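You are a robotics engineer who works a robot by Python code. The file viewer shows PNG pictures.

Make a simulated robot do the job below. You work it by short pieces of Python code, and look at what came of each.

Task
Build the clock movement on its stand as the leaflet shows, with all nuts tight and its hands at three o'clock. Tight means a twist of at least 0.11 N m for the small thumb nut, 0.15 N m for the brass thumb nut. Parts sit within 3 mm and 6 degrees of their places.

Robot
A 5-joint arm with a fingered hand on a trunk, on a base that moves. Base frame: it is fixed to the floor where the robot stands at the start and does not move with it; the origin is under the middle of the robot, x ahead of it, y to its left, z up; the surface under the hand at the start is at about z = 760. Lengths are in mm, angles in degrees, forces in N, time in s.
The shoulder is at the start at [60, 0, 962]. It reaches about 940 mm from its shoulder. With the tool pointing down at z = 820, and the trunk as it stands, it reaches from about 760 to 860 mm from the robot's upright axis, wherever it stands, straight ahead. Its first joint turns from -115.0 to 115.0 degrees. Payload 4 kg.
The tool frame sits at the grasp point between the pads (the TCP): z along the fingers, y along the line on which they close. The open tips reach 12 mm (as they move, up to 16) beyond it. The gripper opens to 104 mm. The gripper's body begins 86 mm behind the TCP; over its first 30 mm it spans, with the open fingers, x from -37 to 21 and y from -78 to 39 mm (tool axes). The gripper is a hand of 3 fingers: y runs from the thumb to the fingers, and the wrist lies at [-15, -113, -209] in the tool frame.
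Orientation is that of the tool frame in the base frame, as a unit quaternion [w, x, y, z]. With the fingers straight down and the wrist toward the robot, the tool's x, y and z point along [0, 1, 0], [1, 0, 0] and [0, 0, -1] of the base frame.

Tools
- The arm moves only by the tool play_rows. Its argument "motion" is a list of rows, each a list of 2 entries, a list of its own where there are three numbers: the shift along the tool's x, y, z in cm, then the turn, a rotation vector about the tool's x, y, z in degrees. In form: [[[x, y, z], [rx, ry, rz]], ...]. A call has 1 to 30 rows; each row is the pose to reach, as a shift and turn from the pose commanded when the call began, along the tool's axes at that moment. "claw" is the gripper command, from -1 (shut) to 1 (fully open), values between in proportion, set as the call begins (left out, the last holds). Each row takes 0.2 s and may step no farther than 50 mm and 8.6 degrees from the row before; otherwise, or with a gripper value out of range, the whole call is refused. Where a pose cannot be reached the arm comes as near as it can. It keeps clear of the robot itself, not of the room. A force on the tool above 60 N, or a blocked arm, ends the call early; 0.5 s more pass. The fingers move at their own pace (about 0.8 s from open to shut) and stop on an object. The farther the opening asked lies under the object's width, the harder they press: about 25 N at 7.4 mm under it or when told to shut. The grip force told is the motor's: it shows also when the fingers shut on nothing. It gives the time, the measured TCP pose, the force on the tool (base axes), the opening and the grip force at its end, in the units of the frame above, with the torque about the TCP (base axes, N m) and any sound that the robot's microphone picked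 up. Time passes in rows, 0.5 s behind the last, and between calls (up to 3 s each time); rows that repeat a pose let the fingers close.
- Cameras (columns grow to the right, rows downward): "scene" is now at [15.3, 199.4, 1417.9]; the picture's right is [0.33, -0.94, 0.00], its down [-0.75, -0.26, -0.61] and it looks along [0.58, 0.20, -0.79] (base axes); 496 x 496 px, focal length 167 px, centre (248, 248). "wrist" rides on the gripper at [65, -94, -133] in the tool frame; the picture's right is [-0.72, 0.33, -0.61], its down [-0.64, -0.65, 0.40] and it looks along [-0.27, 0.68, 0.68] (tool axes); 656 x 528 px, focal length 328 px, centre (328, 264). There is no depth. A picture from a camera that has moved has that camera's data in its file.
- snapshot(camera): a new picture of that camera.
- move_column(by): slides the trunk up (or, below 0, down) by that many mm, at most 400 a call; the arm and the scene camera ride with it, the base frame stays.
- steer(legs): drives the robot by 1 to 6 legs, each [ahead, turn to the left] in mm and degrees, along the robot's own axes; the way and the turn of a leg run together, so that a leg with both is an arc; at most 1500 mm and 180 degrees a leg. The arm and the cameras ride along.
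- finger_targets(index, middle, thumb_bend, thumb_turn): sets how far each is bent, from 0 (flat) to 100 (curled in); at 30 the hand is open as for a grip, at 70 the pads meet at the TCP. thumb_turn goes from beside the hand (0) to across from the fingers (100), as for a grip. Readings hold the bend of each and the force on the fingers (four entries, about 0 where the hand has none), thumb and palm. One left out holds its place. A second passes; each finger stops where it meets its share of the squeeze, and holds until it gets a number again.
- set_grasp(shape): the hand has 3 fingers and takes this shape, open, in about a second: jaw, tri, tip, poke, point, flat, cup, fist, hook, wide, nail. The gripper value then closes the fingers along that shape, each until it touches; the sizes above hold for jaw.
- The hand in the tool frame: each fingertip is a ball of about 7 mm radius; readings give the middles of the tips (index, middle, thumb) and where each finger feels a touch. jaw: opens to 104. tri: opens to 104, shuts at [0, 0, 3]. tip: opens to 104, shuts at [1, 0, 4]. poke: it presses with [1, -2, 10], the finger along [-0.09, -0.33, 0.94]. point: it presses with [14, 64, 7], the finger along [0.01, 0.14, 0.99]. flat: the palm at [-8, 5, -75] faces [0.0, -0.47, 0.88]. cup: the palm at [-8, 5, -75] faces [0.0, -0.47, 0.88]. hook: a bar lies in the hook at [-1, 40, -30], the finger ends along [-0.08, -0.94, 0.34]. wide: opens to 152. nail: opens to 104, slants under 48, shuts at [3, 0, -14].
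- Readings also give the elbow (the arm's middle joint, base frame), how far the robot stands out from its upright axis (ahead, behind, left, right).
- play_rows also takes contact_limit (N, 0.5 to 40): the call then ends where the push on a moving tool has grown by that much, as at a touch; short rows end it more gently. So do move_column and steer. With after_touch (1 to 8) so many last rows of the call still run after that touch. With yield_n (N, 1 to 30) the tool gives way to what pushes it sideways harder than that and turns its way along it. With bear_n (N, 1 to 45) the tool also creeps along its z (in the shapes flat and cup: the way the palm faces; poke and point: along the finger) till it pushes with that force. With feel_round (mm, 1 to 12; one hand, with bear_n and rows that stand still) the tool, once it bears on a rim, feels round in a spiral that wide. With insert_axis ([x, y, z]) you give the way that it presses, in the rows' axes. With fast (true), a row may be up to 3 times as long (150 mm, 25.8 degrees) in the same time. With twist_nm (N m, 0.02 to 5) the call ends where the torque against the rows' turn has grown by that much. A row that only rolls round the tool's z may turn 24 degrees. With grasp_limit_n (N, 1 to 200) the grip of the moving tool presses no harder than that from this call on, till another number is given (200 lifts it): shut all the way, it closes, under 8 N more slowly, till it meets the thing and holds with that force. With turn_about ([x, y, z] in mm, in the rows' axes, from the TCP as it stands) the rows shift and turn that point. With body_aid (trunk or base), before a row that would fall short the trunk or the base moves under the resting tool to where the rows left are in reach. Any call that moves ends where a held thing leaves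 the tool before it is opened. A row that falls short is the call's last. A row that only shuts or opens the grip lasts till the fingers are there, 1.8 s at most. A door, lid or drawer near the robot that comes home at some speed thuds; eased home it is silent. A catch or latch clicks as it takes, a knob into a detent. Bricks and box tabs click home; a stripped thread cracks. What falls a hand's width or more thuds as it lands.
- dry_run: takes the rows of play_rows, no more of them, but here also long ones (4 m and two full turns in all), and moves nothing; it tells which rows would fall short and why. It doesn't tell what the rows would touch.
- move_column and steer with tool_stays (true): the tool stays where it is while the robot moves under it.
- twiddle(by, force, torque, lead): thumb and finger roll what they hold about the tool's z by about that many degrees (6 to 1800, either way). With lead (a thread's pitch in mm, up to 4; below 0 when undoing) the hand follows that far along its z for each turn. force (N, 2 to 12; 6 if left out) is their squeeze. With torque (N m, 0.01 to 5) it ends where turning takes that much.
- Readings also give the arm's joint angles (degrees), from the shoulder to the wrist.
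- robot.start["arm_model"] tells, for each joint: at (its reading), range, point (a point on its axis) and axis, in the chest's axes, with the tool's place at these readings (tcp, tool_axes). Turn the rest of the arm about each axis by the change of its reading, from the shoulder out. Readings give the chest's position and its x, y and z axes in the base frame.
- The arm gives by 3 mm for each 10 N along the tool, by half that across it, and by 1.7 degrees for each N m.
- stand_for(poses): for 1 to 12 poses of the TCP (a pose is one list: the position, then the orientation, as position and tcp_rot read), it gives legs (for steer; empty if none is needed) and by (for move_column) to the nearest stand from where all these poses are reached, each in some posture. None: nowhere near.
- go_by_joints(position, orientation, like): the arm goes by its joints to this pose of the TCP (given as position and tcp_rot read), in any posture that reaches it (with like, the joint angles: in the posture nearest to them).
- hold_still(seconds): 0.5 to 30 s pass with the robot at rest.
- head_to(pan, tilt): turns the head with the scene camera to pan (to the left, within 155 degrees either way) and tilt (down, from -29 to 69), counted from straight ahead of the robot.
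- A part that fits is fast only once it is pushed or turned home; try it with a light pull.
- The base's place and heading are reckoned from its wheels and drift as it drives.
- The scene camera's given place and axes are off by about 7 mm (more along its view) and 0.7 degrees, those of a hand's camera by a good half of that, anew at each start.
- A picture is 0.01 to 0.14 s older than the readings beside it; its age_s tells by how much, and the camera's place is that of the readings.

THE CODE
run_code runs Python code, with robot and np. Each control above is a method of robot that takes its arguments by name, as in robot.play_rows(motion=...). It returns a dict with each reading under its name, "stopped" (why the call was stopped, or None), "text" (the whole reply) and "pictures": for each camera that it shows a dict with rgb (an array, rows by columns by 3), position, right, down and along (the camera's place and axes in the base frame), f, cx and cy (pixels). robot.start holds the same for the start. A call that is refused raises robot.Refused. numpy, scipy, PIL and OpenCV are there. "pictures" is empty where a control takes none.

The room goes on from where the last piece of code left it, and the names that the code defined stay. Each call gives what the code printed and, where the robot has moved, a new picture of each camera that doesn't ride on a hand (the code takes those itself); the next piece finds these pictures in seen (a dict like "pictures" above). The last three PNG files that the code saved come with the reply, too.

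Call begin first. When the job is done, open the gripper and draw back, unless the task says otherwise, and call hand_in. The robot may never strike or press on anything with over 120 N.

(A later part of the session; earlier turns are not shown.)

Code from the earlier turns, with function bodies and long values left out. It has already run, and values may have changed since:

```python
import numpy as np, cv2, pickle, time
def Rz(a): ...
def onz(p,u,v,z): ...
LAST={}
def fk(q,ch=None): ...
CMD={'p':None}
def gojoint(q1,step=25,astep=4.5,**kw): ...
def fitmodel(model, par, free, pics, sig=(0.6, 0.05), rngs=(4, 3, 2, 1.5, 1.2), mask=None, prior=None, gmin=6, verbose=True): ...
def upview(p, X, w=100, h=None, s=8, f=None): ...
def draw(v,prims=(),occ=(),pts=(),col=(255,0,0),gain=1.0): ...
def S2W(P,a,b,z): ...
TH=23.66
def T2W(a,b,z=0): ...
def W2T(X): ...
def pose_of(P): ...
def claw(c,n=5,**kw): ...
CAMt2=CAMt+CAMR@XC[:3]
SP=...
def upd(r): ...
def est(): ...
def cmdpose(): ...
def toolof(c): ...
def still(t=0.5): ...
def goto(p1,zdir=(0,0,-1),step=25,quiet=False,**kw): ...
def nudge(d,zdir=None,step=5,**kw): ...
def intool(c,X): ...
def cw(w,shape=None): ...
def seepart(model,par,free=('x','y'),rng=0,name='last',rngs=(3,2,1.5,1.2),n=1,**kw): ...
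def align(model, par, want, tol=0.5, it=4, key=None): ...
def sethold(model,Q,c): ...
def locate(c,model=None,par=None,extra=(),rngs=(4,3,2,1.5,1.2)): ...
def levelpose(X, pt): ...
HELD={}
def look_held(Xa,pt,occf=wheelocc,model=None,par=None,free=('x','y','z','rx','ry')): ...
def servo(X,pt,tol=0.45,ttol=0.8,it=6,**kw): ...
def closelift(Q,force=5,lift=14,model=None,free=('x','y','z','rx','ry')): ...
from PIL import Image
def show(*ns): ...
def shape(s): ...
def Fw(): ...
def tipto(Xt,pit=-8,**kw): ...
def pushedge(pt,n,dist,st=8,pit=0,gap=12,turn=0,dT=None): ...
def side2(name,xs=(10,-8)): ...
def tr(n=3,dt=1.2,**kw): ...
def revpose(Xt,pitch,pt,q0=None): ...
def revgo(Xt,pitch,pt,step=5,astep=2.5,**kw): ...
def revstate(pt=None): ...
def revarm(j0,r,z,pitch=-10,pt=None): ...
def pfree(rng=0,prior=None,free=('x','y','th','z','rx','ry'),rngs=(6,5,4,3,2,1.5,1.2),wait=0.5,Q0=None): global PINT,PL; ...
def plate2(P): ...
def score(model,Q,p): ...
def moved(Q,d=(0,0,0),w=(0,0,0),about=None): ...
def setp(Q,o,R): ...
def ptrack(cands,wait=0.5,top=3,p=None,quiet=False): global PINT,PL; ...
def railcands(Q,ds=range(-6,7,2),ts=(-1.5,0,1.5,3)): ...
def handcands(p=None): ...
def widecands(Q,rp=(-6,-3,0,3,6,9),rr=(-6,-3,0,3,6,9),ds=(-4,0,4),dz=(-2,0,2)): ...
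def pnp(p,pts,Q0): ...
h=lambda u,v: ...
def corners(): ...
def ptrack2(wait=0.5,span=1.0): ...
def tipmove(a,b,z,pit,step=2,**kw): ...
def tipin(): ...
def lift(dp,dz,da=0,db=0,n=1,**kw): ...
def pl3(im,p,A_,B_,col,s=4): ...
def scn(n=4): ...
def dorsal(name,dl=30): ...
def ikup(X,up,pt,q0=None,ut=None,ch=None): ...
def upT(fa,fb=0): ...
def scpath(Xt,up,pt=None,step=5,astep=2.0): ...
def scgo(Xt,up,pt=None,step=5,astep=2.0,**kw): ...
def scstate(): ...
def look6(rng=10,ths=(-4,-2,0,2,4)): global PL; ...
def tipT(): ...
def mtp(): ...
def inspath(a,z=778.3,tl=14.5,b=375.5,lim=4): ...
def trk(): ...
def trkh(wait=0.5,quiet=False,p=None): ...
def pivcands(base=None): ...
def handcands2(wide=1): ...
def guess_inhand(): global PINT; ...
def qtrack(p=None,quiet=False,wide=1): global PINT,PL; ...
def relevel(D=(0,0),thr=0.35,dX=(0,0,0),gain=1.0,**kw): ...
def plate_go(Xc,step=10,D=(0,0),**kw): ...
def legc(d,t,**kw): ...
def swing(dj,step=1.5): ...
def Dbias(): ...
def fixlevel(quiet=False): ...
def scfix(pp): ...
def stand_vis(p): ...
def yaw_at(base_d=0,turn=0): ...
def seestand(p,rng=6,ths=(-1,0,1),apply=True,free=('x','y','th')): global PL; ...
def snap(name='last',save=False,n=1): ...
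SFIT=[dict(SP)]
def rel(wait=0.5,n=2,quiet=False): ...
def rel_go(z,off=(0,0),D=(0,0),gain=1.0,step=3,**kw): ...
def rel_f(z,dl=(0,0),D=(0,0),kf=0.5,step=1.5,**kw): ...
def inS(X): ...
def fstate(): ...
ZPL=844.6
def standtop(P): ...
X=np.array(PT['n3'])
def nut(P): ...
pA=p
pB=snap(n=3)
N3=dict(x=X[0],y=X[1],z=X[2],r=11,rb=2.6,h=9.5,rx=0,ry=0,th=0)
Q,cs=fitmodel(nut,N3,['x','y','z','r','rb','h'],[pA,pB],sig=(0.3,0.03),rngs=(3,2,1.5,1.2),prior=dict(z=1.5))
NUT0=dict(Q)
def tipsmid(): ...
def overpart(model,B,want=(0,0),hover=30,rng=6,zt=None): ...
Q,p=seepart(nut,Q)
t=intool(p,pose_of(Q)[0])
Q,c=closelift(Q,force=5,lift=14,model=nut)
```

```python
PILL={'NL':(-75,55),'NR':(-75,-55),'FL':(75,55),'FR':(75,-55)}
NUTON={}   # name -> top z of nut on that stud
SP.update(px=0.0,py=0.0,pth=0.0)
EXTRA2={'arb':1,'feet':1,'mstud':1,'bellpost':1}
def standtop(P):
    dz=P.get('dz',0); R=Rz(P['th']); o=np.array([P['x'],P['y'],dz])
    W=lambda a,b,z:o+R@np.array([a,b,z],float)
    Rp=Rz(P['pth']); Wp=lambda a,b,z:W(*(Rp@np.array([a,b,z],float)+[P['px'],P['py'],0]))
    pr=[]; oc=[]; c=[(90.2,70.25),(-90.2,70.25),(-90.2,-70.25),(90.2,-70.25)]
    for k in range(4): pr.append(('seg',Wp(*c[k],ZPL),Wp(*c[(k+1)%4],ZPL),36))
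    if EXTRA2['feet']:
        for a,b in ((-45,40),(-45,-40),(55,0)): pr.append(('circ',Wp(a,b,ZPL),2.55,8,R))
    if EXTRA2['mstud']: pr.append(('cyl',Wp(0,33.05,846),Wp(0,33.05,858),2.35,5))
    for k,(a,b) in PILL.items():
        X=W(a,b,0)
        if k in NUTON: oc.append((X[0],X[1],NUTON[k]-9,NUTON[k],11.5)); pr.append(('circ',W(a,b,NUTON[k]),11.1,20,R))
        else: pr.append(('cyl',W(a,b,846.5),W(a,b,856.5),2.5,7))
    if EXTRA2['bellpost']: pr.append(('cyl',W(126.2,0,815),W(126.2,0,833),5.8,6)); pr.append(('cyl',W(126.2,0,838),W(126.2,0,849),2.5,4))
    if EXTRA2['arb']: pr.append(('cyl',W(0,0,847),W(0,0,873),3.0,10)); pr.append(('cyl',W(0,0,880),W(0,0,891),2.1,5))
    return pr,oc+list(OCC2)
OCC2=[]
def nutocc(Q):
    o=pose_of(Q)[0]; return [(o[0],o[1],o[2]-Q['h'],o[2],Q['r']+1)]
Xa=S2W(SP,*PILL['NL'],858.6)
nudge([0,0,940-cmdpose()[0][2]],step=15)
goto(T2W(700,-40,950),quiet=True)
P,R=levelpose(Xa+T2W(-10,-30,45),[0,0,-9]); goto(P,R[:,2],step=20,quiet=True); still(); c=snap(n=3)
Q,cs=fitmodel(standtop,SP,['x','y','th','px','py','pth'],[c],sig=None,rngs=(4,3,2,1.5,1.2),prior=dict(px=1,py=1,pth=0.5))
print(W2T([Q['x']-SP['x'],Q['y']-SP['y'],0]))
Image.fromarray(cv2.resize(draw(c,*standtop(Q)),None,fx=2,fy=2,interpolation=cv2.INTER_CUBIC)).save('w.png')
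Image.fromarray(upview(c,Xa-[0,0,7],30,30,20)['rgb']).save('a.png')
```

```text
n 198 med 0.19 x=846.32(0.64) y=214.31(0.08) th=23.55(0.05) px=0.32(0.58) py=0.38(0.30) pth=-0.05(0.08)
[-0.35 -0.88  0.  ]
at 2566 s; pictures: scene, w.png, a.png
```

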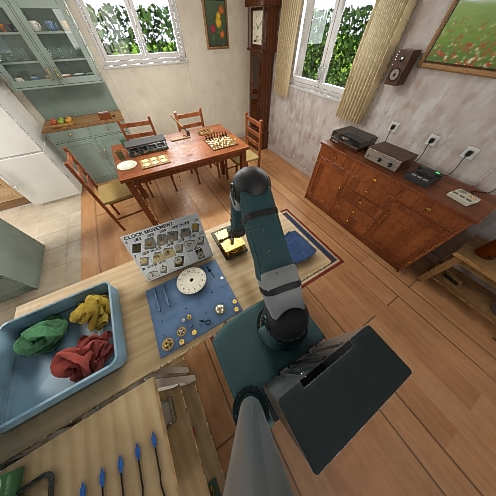

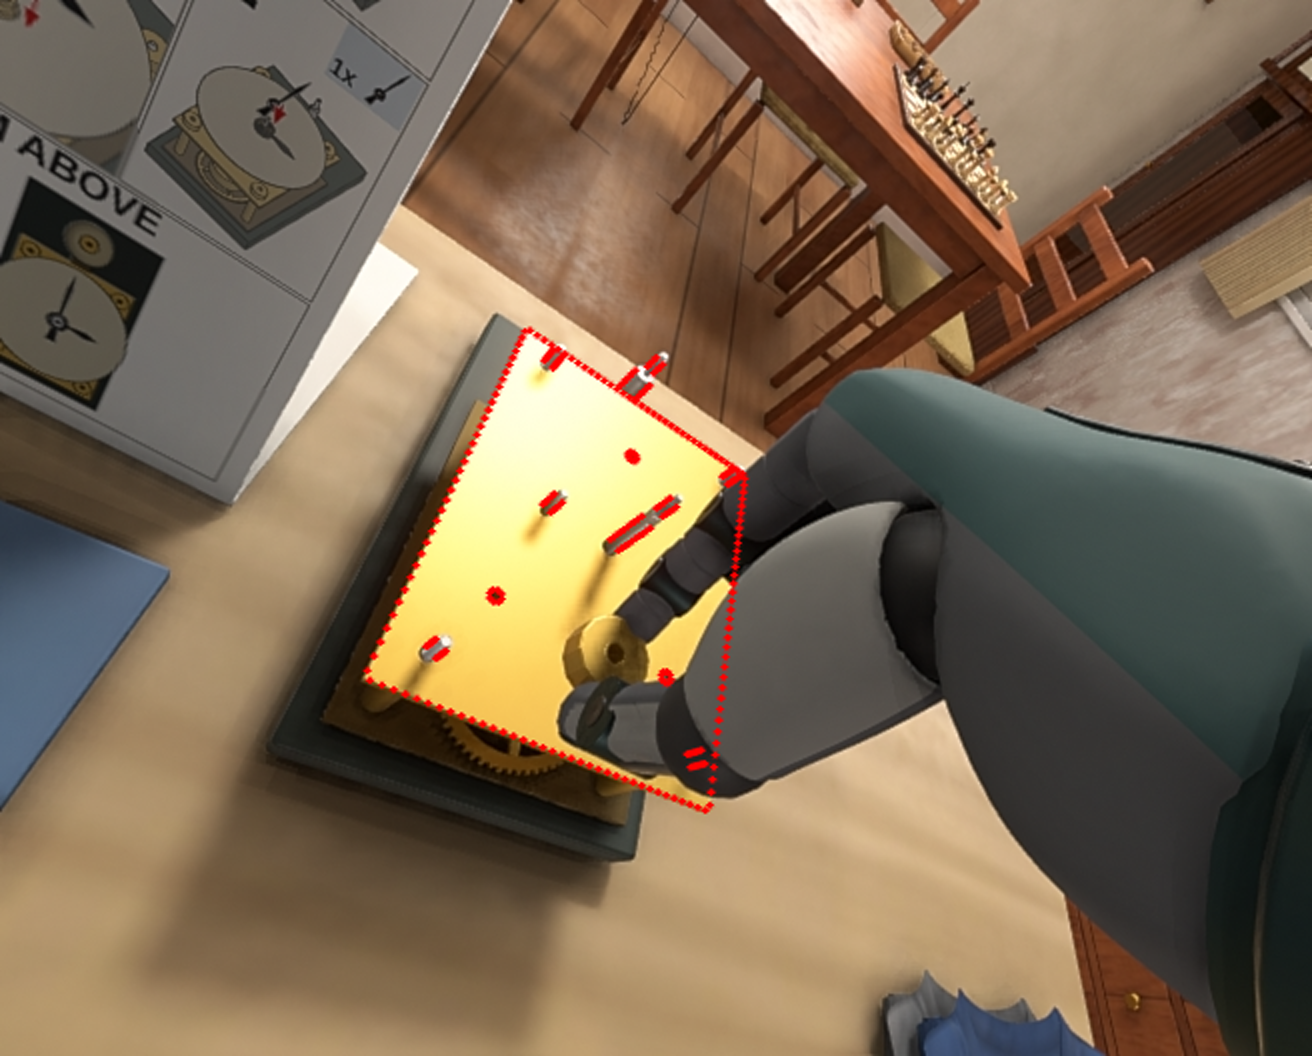

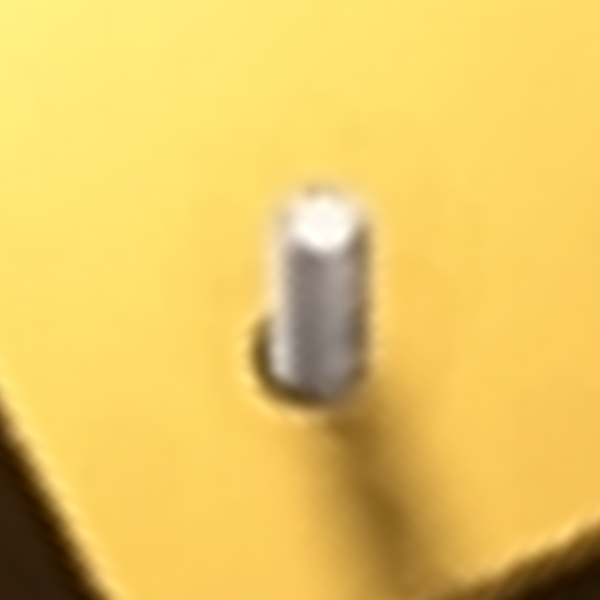

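```python
SP.update(px=0.2,py=0.4,pth=-0.03)
KW=dict(occf=nutocc,model=standtop,par=SP)
P,R=levelpose(Xa+[0,0,14],[0,0,-9]); goto(P,R[:,2],step=10,quiet=True)
c,Q,e=servo(Xa+[0,0,4],[0,0,-9],tol=0.35,**KW)
Image.fromarray(draw(upview(c,Xa,60,60,12),*nut(Q))).save('a.png')
```

```text
off(T) [ 3.73  0.54 10.71] tilt(T) [ 3.23 -0.31] th -70.7 held [1.67 1.39 5.98] loc [-0.01  1.24 -0.18] 155 med 0.24
 off(T) [-1.55 -1.1  -0.37] tilt(T) [0.7  0.11] th -70.9 held [1.52 1.62 6.33] loc [ 0.01  0.76 -0.65] 131 med 0.27
 off(T) [-1.33  0.23  0.73] tilt(T) [-0.02  0.53] th -70.8 held [1.43 1.83 6.58] loc [ 0.41  1.14 -0.26] 132 med 0.22
 off(T) [-0.27 -0.29 -0.51] tilt(T) [0.09 0.52] th -71.3 held [1.32 1.97 6.84] loc [ 0.35  1.53 -0.79] 132 med 0.21
 off(T) [ 0.23 -0.3  -0.16] tilt(T) [ 1.19 -0.51] th -71.8 held [1.18 2.23 7.06] loc [ 0.35  1.3  -0.24] 131 med 0.19
 off(T) [ 0.06  0.28 -0.49] tilt(T) [ 1.02 -0.43] th -71.3 held [1.11 2.32 7.15] loc [ 0.56  0.94 -0.  ] 132 med 0.22
at 2574 s; pictures: scene, a.png
```

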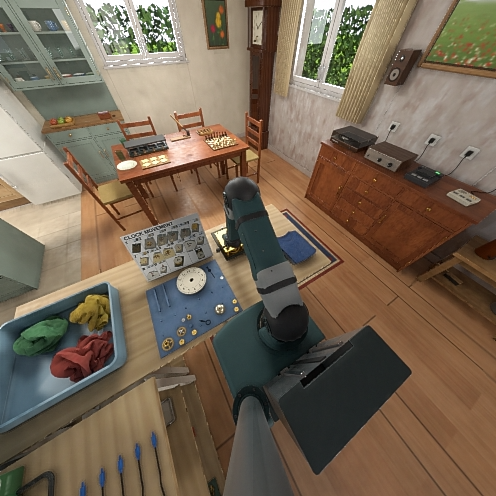

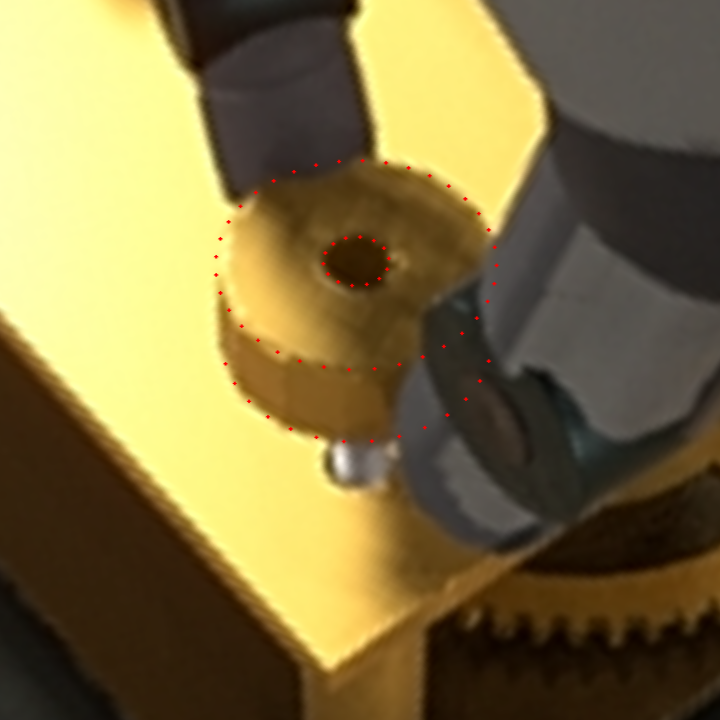

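```python
def pinz(zt):
    o=HELD['o']; d=o-CAMt2; HELD['o']=CAMt2+d*(zt-CAMt2[2])/d[2]
pinz(5.7)
KW=dict(occf=nutocc,model=standtop,par=SP,free=('x','y','rx','ry'))
c,Q,e=servo(Xa+[0,0,3],[0,0,-9],tol=0.35,it=4,**KW)
for i in range(7):
    r=nudge(np.r_[-0.5*e[:2],-1.2],step=1.2,contact_limit=1.5); c,Q,e=look_held(Xa,[0,0,-9],**KW); print('   F',Fw().round(1))
    if r['stopped'] or Fw()[2]>0.8: break
Image.fromarray(draw(upview(c,Xa,60,60,12),*nut(Q))).save('a.png')
```

```text
off(T) [-0.75  1.17  1.67] tilt(T) [ 1.42 -1.26] th -71.3 held [1.74 1.36 5.7 ] loc [ 0.67  1.04 -0.17] 133 med 0.23
 off(T) [ 1.04  0.22 -0.17] tilt(T) [-1.32  0.62] th -70.2 held [1.84 1.19 5.69] loc [ 0.25  1.03 -0.48] 134 med 0.23
 off(T) [0.72 0.55 0.79] tilt(T) [ 0.58 -0.52] th -70.8 held [1.77 1.34 5.7 ] loc [ 0.49  1.23 -0.45] 133 med 0.25
 off(T) [-0.51 -0.1  -0.67] tilt(T) [-0.78  0.37] th -70.3 held [1.83 1.15 5.68] loc [ 0.35  1.14 -0.63] 133 med 0.24
 off(T) [ 0.69 -0.41  2.3 ] tilt(T) [-1.2   0.48] th -70.4 held [1.84 1.16 5.68] loc [0.26 1.17 0.09] 135 med 0.22
   F [-0.   0.1 -0.5]
 off(T) [0.42 1.33 1.52] tilt(T) [-0.75 -0.53] th -70.3 held [2.09 1.31 5.7 ] loc [ 0.88  1.22 -0.05] 130 med 0.24
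   F [-0.2  0.  -0.4]
STOPPED stopped in row 2: the force on the tool changed by as much as was asked; the commanded pose now lies on the row's line, as far along as the tool got
 off(T) [0.16 0.37 0.62] tilt(T) [-0.29 -1.37] th -70.3 held [2.02 1.76 5.74] loc [-0.33  1.07 -0.29] 130 med 0.24
   F [-0.2  0.1  1. ]
at 2582 s; pictures: scene, a.png
```

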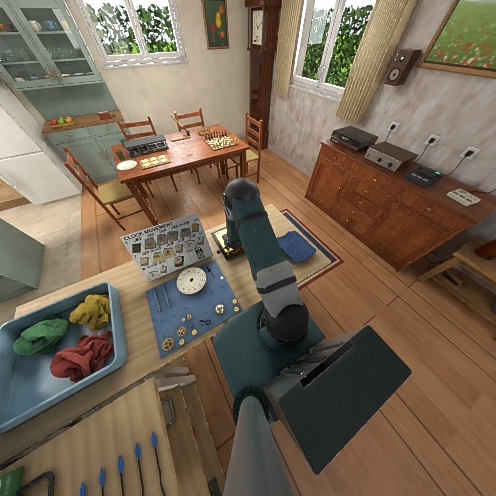

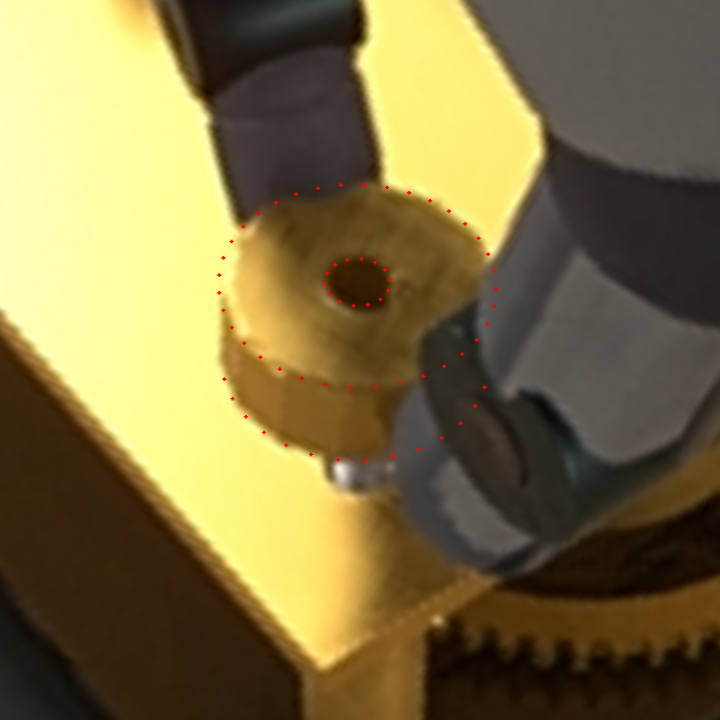

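```python
for i in range(4):
    r=nudge([0,0,-0.8],step=0.8); c,Q,e=look_held(Xa,[0,0,-9],**KW); print('   F',Fw().round(1),W2T(est()[0]).round(1),LAST['fingertips'][0],LAST['fingertips'][2],[l for l in LAST['text'].split('\n') if 'sound' in l or 'heard' in l])
    if Fw()[2]>3: break
Image.fromarray(draw(upview(c,Xa,60,60,12),*nut(Q))).save('a.png')
```

```text
off(T) [ 0.12  1.34 -0.08] tilt(T) [0.56 0.79] th -70.4 held [3.33 1.71 5.78] loc [ 0.41  0.87 -0.77] 129 med 0.24
   F [ 0.2 -0.2  1.5] [783.2 -89.4 873.2] [0.5, 13.0, 4.6] [0.3, -17.2, 3.5] []
 off(T) [ 0.56  1.17 -0.74] tilt(T) [0.07 3.07] th -70.4 held [3.59 1.53 5.77] loc [-0.11  0.81 -0.43] 130 med 0.22
   F [-0.1 -0.   2.3] [784.1 -89.8 873.1] [0.8, 12.1, 4.0] [0.3, -17.2, 3.5] []
 off(T) [ 0.92  0.96 -1.29] tilt(T) [0.32 3.31] th -70.4 held [3.75 1.55 5.77] loc [ 0.31  1.2  -0.63] 131 med 0.30
   F [-1.  -0.2  4.2] [784.6 -90.6 872.9] [0.8, 12.1, 4.0] [0.3, -17.2, 3.5] []
at 2585 s; pictures: scene, a.png
```

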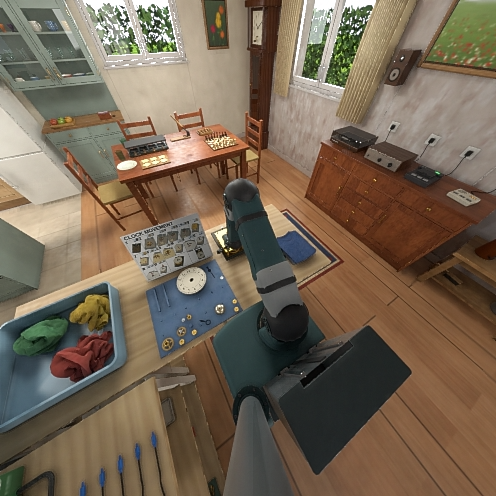

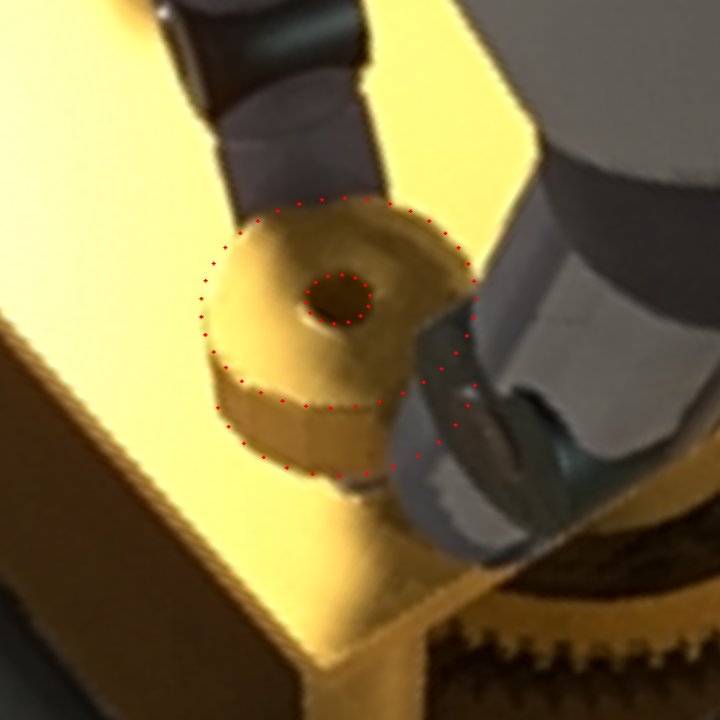

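```python
def nl(tag=''):
    global c,Q,e
    c,Q,e=look_held(Xa,[0,0,-9],**KW); print('   ',tag,'F',Fw().round(1),'tcp',W2T(toolof(c)[0]-Xa).round(1),LAST['fingertips'][0],LAST['fingertips'][2]); 
    return draw(upview(c,Xa,40,50,8),pts=[Xa+[0,0,9],Xa-[0,0,14]])
ims=[]
nudge([0,0,1.0],step=1); ims.append(nl('eased'))
nudge(T2W(-1,-1.5,0),step=1); ims.append(nl('right'))
nudge(T2W(-0.5,-1.0,0),step=1); ims.append(nl('right2'))
Image.fromarray(np.hstack(ims)).save('a.png')
```

```text
off(T) [ 0.74  1.18 -1.1 ] tilt(T) [0.51 3.56] th -70.3 held [3.85 1.51 5.77] loc [ 0.57  0.94 -0.45] 128 med 0.28
    eased F [-0.4 -0.4  3.4] tcp [-1.8 -1.9 13.4] [0.8, 12.1, 4.0] [0.3, -17.2, 3.5]
 off(T) [-0.05  0.35 -1.11] tilt(T) [2.5 0.5] th -70.4 held [3.67 1.85 5.8 ] loc [ 0.32  0.94 -0.37] 130 med 0.24
    right F [ 0.8 -0.   2.8] tcp [-2.6 -3.  13.4] [0.8, 12.1, 4.0] [1.0, -17.2, 2.2]
 off(T) [-0.25 -0.46 -1.25] tilt(T) [ 0.23 -2.12] th -70.5 held [3.38 1.88 5.79] loc [-0.07  1.08 -0.77] 130 med 0.30
    right2 F [0.1 0.3 2.4] tcp [-3.1 -3.9 13.3] [0.8, 12.1, 4.0] [1.0, -17.2, 2.2]
at 2588 s; pictures: scene, a.png
```

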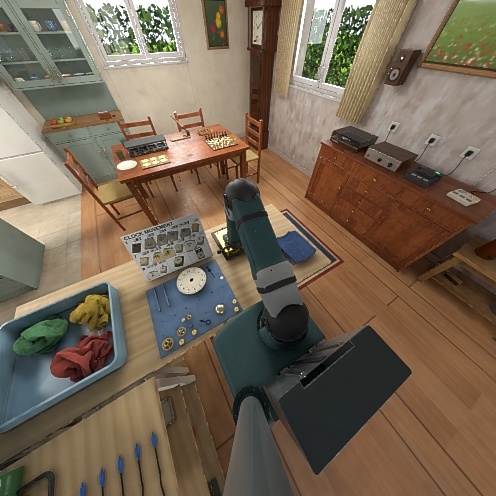

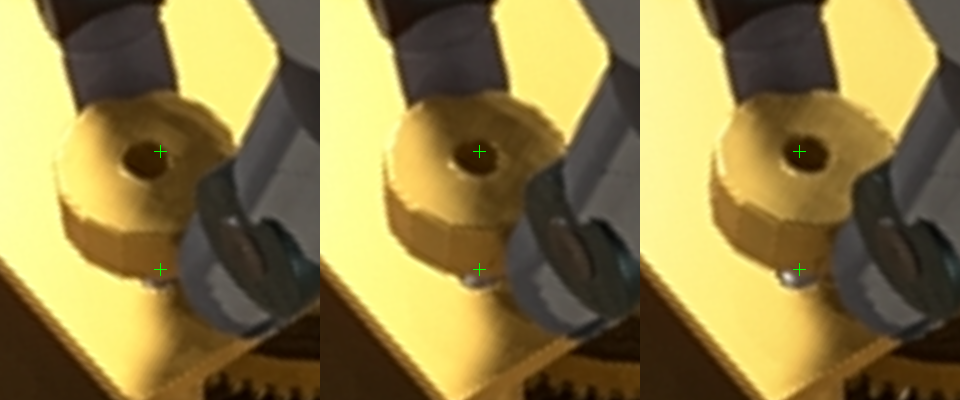

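```python
ims=[]
nudge(T2W(1.5,0.7,0),step=1); ims.append(nl('fwd'))
nudge(T2W(1.2,0,0),step=1); ims.append(nl('fwd2'))
nudge(T2W(1.0,0,0),step=1); ims.append(nl('fwd3'))
Image.fromarray(np.hstack(ims)).save('a.png')
```

```text
off(T) [ 0.3  -0.07 -1.32] tilt(T) [-0.97 -2.06] th -70.4 held [3.56 2.13 5.82] loc [-0.    0.76 -0.85] 129 med 0.33
    fwd F [-0.1  0.2  2.8] tcp [-3.  -3.6 13.2] [0.8, 12.1, 4.0] [1.0, -17.2, 2.2]
 off(T) [ 1.32 -0.35 -1.33] tilt(T) [-0.33 -1.24] th -70.5 held [3.58 1.88 5.8 ] loc [ 0.14  1.18 -0.07] 130 med 0.22
    fwd2 F [-0.6 -0.2  2.3] tcp [-1.7 -3.9 13.2] [0.8, 12.1, 4.0] [1.0, -17.2, 2.2]
 off(T) [ 1.92 -0.79 -0.79] tilt(T) [-0.74 -1.03] th -70.5 held [3.43 1.57 5.77] loc [0.16 1.62 0.04] 133 med 0.23
    fwd3 F [-0.3  0.3  1.3] tcp [-0.8 -4.2 13.7] [0.2, 11.9, 4.0] [-0.4, -17.5, 3.3]
at 2592 s; pictures: scene, a.png
```

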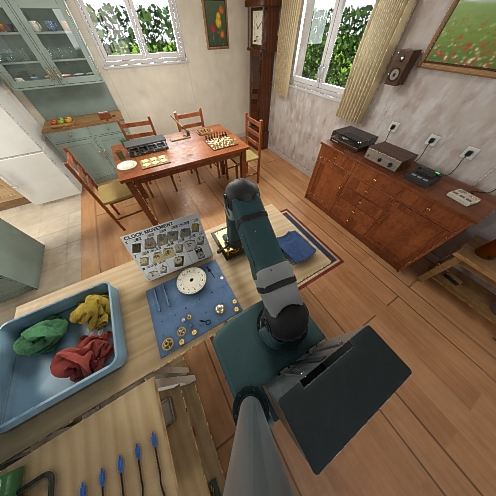

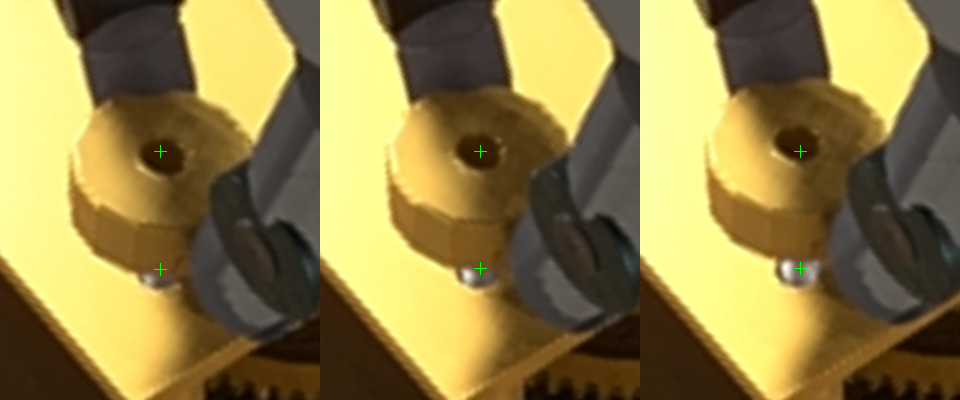

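```python
pinz(4.8)
nudge([0,0,10],step=3)
Xp=S2W(SP,-62,5,844.6)
P,R=levelpose(Xp+[0,0,24],[0,0,-9]); goto(P,R[:,2],step=10,quiet=True)
P,R=levelpose(Xp+[0,0,4],[0,0,-9]); goto(P,R[:,2],step=6,quiet=True,contact_limit=2)
r=nudge([0,0,-7],step=1.2,contact_limit=1.2); c,Q,e=look_held(Xp,[0,0,-9],**KW); print(Fw(),LAST.get('touch'))
claw(cw(32),5); nudge([0,0,4],step=2); still()
B=dict(Q,rx=0,ry=0,z=853.6); c=snap(n=2); locate(c,standtop,SP,extra=nutocc(B))
B=fitmodel(nut,B,['x','y'],[c],sig=None,rngs=(4,3,2,1.5,1.2))[0]; print(intool(c,pose_of(B)[0]),LAST['fingertips'])
Image.fromarray(draw(upview(c,pose_of(B)[0],60,60,12),*nut(B))).save('a.png')
```

```text
STOPPED stopped in row 2: the force on the tool changed by as much as was asked; the commanded pose now lies on the row's line, as far along as the tool got
 off(T) [0.57 0.89 1.6 ] tilt(T) [0.5  2.14] th -73.8 held [4.27 0.47 4.77] loc [ 0.85  1.04 -0.67] 201 med 0.26
[0.27 0.11 0.61] [[0.9, 8.3, 3.9], None, [2.3, -13.0, 5.1]]
n 54 med 0.21 x=788.13(0.08) y=195.48(0.07)
[ 3.09  0.21 10.15] [[0.7, 22.7, 4.7], [-8.9, -4.3, -47.1], [0.4, -23.6, 3.4]]
at 2601 s; pictures: scene, a.png
```

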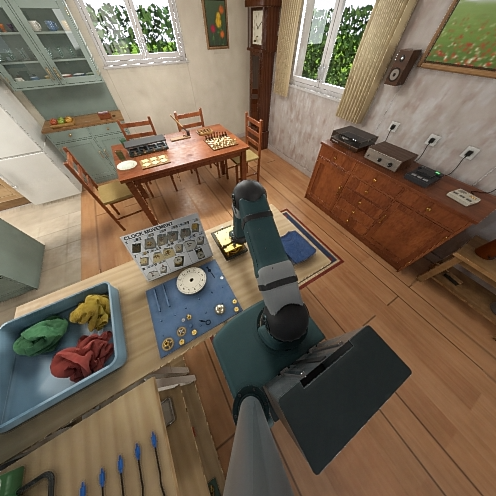

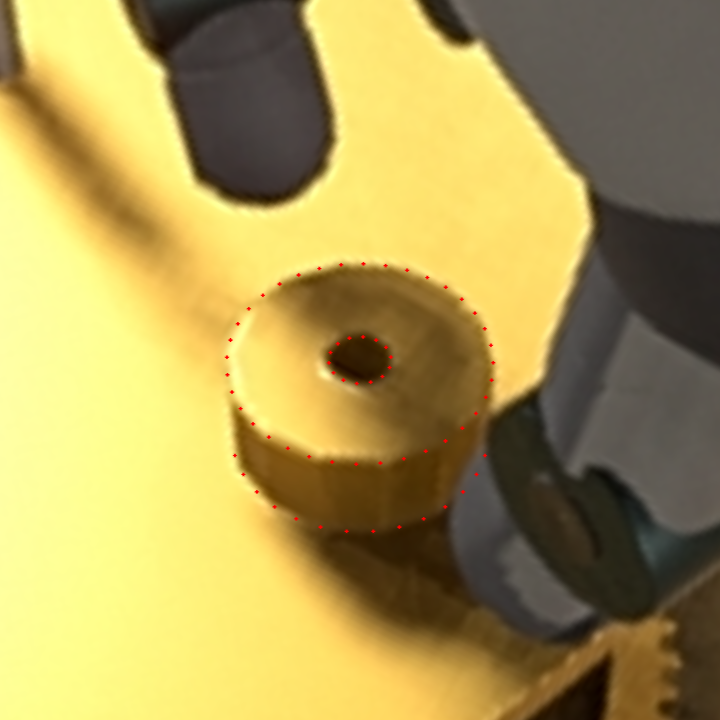

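```python
def alignz(B,want,zt,model=nut,loc=True,tol=0.45,it=6):
    # bring part origin to (want, zt) in the tool frame
    for i in range(it):
        still(); c=snap(n=2)
        if loc: locate(c,standtop,SP,extra=nutocc(B) if 'h' in B else ())
        B=fitmodel(model,B,['x','y'],[c],sig=None,rngs=(3,2,1.5,1.2),verbose=False)[0]
        t=intool(c,pose_of(B)[0]); e=t-np.r_[want,zt]; print('  part in tool',t.round(2),'med %.2f'%fitmodel.med)
        if (np.linalg.norm(e[:2])<tol and abs(e[2])<0.9) or i==it-1: break
        r=nudge(toolof(c)[1]@e*(1.0 if np.linalg.norm(e)>2 else 0.8),step=2,contact_limit=3)
    return B,c
P,R=cmdpose(); goto(P,(0,0,-1),quiet=True)
B,c=alignz(B,(0.0,0.0),6.0)
r=nudge([0,0,-3],step=1,contact_limit=1.2); still(); c=snap(n=2); locate(c,standtop,SP,extra=nutocc(B)); print(intool(c,pose_of(B)[0]),Fw(),LAST.get('touch'))
sethold(nut,B,c)
r=claw(-1,10,grasp_limit_n=6); still(); print(LAST['fingertips'],LAST['touch'],Fw())
c=snap(n=2); locate(c,standtop,SP,extra=nutocc(B)); B=fitmodel(nut,B,['x','y'],[c],sig=None,rngs=(3,2,1.5,1.2))[0]; sethold(nut,B,c); print(HELD['o'])
```

```text
part in tool [ 3.6  -0.24  8.12] med 0.34
  part in tool [0.44 1.   6.69] med 0.24
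  part in tool [ 0.76 -0.14  6.47] med 0.26
  part in tool [-0.85  0.77  5.82] med 0.19
  part in tool [-0.48 -0.5   6.51] med 0.17
  part in tool [ 0.39 -0.09  6.58] med 0.19
[ 0.3  -0.11  4.6 ] [-0.19 -0.   -0.07] None
[[1.4, 15.9, 4.3], [-8.4, -3.0, -58.3], [-0.4, -15.2, 2.7]] [[1.7, 13.7, 4.5], None, [2.3, -11.1, 5.2]] [-0.66 -0.25  1.98]
n 32 med 0.33 x=790.40(0.13) y=196.64(0.10)
[0.89 2.91 4.25]
at 2612 s; pictures: scene
```

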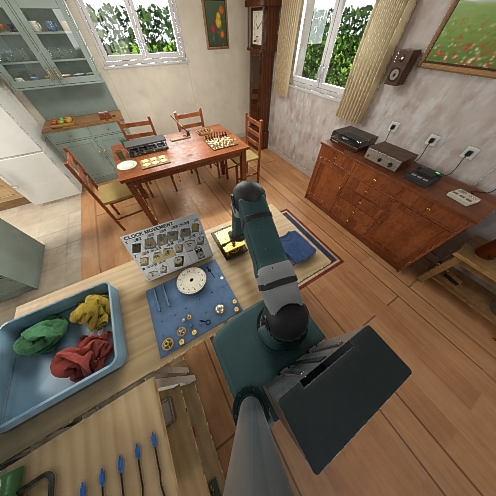

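```python
def nut_to_stud(Xa,L=9,lift=22,tol=0.35):
    global c,Q,e
    P,R=levelpose(Xa+[0,0,5],[0,0,-L]); goto(P,R[:,2],step=10,quiet=True)
    c,Q,e=servo(Xa+[0,0,2.5],[0,0,-L],tol=tol,it=4,**KW); e=e+[0,0,2.5]
    for i in range(8):
        r=nudge(np.r_[-0.6*e[:2],-1.0],step=1.2); c,Q,e=look_held(Xa,[0,0,-L],**KW); print('   F',Fw().round(1))
        if Fw()[2]>0.7: break
nudge([0,0,20],step=4); c,Q,e=look_held(Xa,[0,0,-9],**KW)
nut_to_stud(Xa)
Image.fromarray(nl()).save('a.png')
```

```text
off(T) [ 16.13 -50.13   4.8 ] tilt(T) [ 2.82 -0.75] th -73.8 held [1.04 3.44 4.25] loc [0.8  0.59 0.04] 203 med 0.29
 off(T) [-0.28  0.16  1.87] tilt(T) [0.42 1.6 ] th -68.8 held [1.01 3.31 4.25] loc [ 0.31  1.06 -0.57] 129 med 0.31
 off(T) [0.28 0.84 0.8 ] tilt(T) [-0.37  0.32] th -70.1 held [1.03 3.3  4.25] loc [-0.    0.35 -0.34] 128 med 0.30
 off(T) [ 0.65 -0.31 -1.11] tilt(T) [ 0.09 -0.01] th -70.6 held [1.01 3.25 4.24] loc [ 0.67  1.02 -0.44] 126 med 0.28
 off(T) [-0.31  0.18 -0.18] tilt(T) [0.31 0.06] th -70.5 held [1.02 3.28 4.24] loc [0.59 0.97 0.04] 128 med 0.29
 off(T) [ 0.77 -0.25  2.19] tilt(T) [ 0.25 -0.12] th -70.6 held [1.02 3.29 4.24] loc [ 0.12  1.05 -0.02] 128 med 0.31
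   F [ 0.3  0.2 -0.2]
 off(T) [ 0.53 -0.33  0.62] tilt(T) [-0.78  1.45] th -70.5 held [0.71 3.85 4.26] loc [ 0.59  0.92 -0.47] 124 med 0.33
   F [ 0.5 -0.1  1.8]
 off(T) [ 0.51 -0.42  0.57] tilt(T) [-0.57  1.68] th -70.5 held [0.69 3.86 4.26] loc [ 0.72  0.9  -0.51] 126 med 0.31
     F [0.8 0.  1.4] tcp [-3.7 -0.3 13.6] [0.1, 16.6, 4.1] [0.1, -14.9, 2.6]
at 2622 s; pictures: scene, a.png
```

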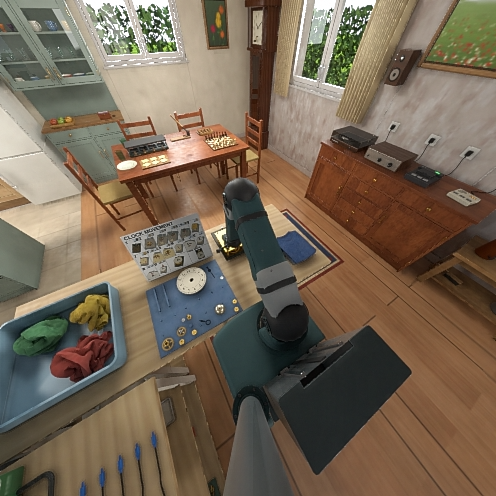

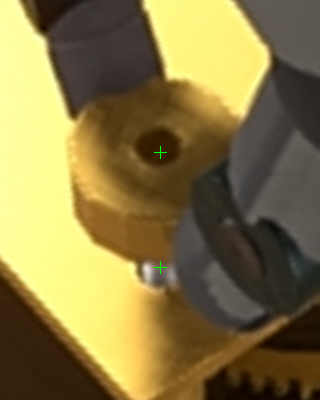

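```python
nudge(T2W(-1.0,0.6,-0.2),step=1); a0=nl()
r=upd(robot.twiddle(by=90,force=6,lead=1.0)); CMD['p']=None; print(r['text'])
still(); c=snap(n=2); locate(c,standtop,SP,extra=[(Xa[0],Xa[1],850,868,13)])
a1=draw(upview(c,Xa,40,50,8),pts=[Xa+[0,0,9],Xa-[0,0,14]])
Image.fromarray(np.hstack([a0,a1])).resize((1280,800),Image.LANCZOS).save('a.png')
```

```text
off(T) [-0.99 -0.2   0.82] tilt(T) [0.61 1.39] th -70.5 held [0.22 3.54 4.24] loc [ 0.33  1.36 -0.57] 126 med 0.29
     F [ 0.  -0.2  0.7] tcp [-4.6  0.3 13.9] [0.1, 16.6, 4.1] [-0.9, -14.8, 2.7]
clock: 2632.3
position: [788.5, 375.4, 873.1]
tcp_rot: [0.006, 0.596, 0.802, 0.022]
ft_force: [0.4, -0.5, -0.2]
moment: [-0.03, 0.03, -0.01]
grip_width: 26.4
grip_force: 0.1
shape: tip
bend: [61.0, 96.0, 63.0, 100.0]
finger forces: [0.1, 0.0, 0.0, 0.0, 0.1, 0.1]
fingertips: [[3.6, 19.5, 3.7], [-7.7, -3.0, -51.9], [-6.0, -17.5, 3.8]]
joint angles: [7.2, 55.1, 0.0, 111.0, 0.0, -25.6, 1.6]
elbow: [561.7, 284.2, 1412.7]
trunk travel left (down, up): [-761.0, 229.0]
robot x, y, heading: [220.7, 165.5, 25.6]
stands out: [648.0, 286.0, 326.0, 326.0]
chest position: [221.3, 165.4, 1248.6]
chest axes: [[0.905, 0.4254, -0.0001], [-0.4254, 0.905, -0.0001], [0.0, 0.0001, 1.0]]
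head pan, tilt: [-30.0, 55.0]
fingers rolled: 81.0
strokes: 4
stopped: it turns too hard, or the strokes slip, at about 0.00 N m
at 2633 s; pictures: scene, a.png
```

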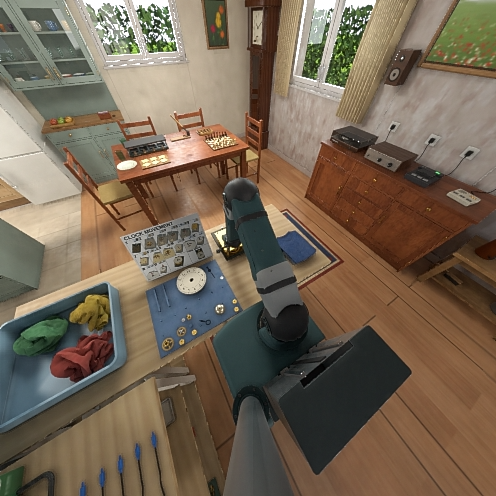

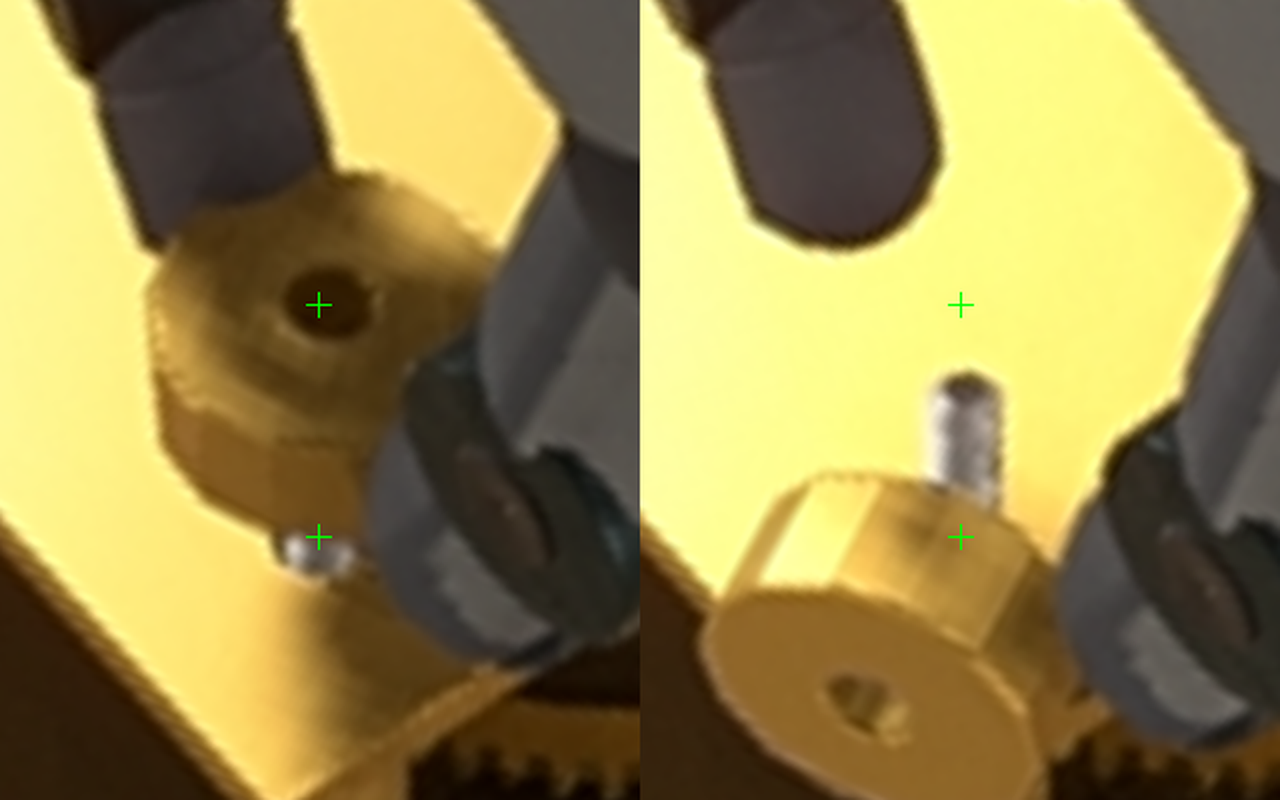

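```python
still(1.0); c=snap(n=3); locate(c,standtop,SP,extra=[(Xa[0],Xa[1],844,868,22)])
Image.fromarray(cv2.resize(c['rgb'],None,fx=2,fy=2,interpolation=cv2.INTER_CUBIC)).save('w.png')
Image.fromarray(upview(c,Xa+T2W(-6,6,-3),70,70,12)['rgb']).save('a.png')
```

```text
at 2634 s; pictures: scene, w.png, a.png
```

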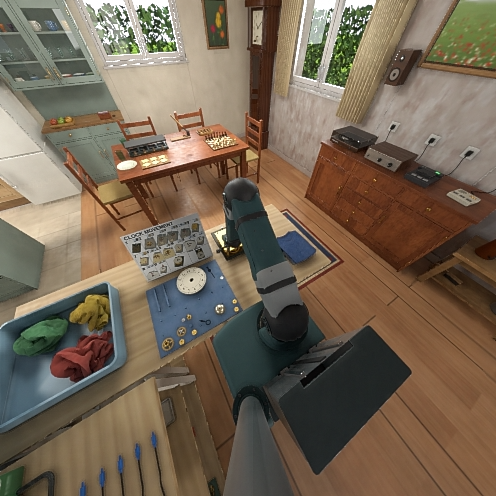

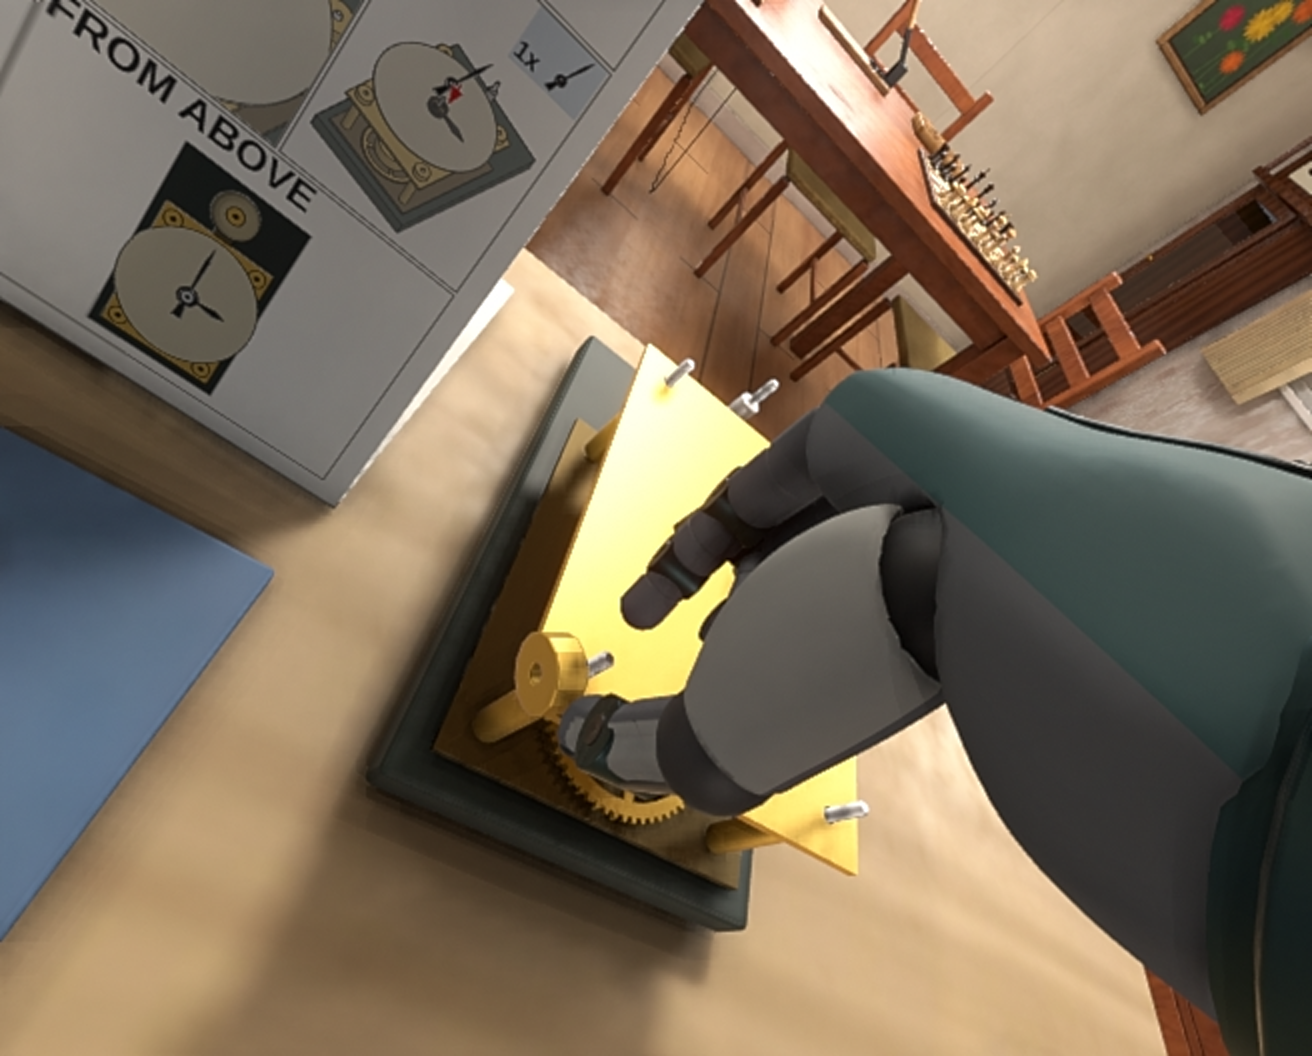

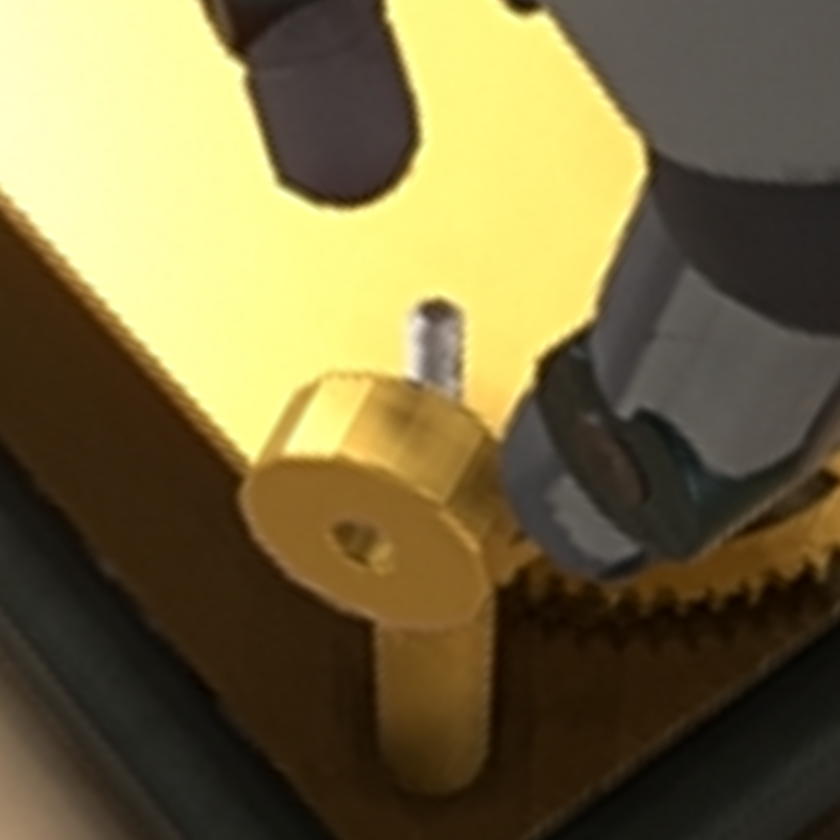

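```python
v=upview(c,Xa+T2W(-6,6,-3),70,70,12)
Xf=onz(v,355,541,855.5); print('face centre',inS(Xf).round(1))
def nutside(P):
    o=np.array([P['x'],P['y'],P['z']]); n=np.array([np.cos(np.radians(P['az'])),np.sin(np.radians(P['az'])),0]); R=np.c_[np.cross([0,0,1],n),[0,0,1],n]
    pr=[('circ',o,11.1,40,R),('circ',o,2.6,12,R)]
    t=np.radians(np.linspace(40,140,9)); pts=[o-9*n+11.1*(np.cos(a)*R[:,0]+np.sin(a)*R[:,1]) for a in t]
    pr+=[('seg',pts[i],pts[i+1],2) for i in range(8)]
    return pr,[]
best=max([(score(nutside,dict(x=Xf[0],y=Xf[1],z=855.5,az=TH+az),c),az) for az in range(110,200,3)]); print(best)
NS=fitmodel(nutside,dict(x=Xf[0],y=Xf[1],z=855.5,az=TH+best[1]),['x','y','az'],[c],sig=None,rngs=(3,2,1.5,1.2))[0]
SFIT[0]=SP
n_=np.array([np.cos(np.radians(NS['az'])),np.sin(np.radians(NS['az'])),0]); NC=np.array([NS['x'],NS['y'],855.5])-4.5*n_
print('centre',inS(NC).round(1),'axis az',NS['az']-SP['th'])
Image.fromarray(draw(v,*nutside(NS))).save('a.png')
```

```text
face centre [-87.6  73.9 855.5]
(np.float64(242.10110749269973), 119)
n 66 med 0.26 x=736.63(0.08) y=246.24(0.07) az=142.94(0.64)
centre [-86.   68.3 855.5] axis az 119.40964314189515
at 2634 s; pictures: a.png
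```

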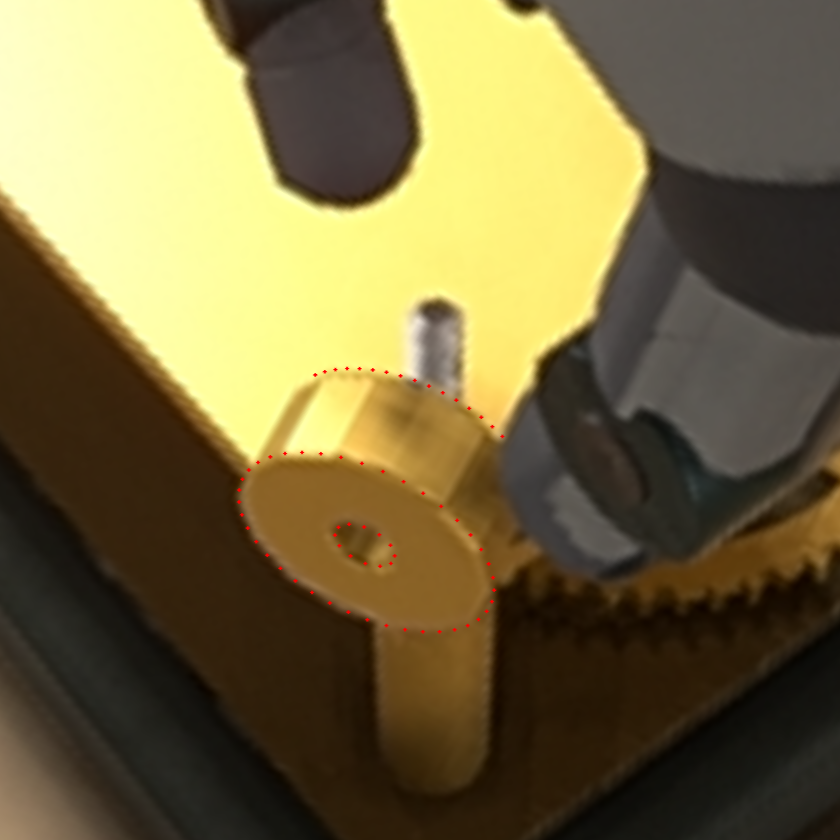

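```python
nudge(T2W(3,-3,35),step=4)
claw(cw(36),5); print(LAST['fingertips'])
dy=np.array([np.cos(np.radians(NS['az']-90)),np.sin(np.radians(NS['az']-90)),0])
def pose_y(Xc,dy,pt=(0.3,1.5,3.6)):
    q_,e=ikup(Xc,dy,pt,ut=np.array([0,1.,0])); assert e<0.5; return q_
q_=pose_y(NC+[0,0,45],dy); P,R=fk(q_); print(q_,W2T(R[:,2]),W2T(P+R@[65,-94,-133]))
gojoint(q_,astep=3); still(); c=snap(n=2); locate(c,standtop,SP,extra=[(NC[0],NC[1],844,868,14)])
NS2=fitmodel(nutside,NS,['x','y','az'],[c],sig=None,rngs=(3,2,1.5,1.2))[0]; print(inS(np.array([NS2['x'],NS2['y'],855.5])),inS(np.array([NS['x'],NS['y'],855.5])))
Image.fromarray(draw(upview(c,NC,70,70,12),*nutside(NS2))).save('a.png')
```

```text
[[0.0, 25.1, 4.5], [-8.3, -3.9, -47.2], [0.2, -25.6, 3.3]]
[  2.74  50.55 117.74 -33.41 -41.38] [ 0.23 -0.41 -0.88] [633.18 -15.04 990.88]
n 59 med 0.32 x=735.74(0.13) y=245.83(0.08) az=143.06(0.72)
[-89.14  72.17 855.5 ] [-88.16  72.19 855.5 ]
at 2642 s; pictures: scene, a.png
```

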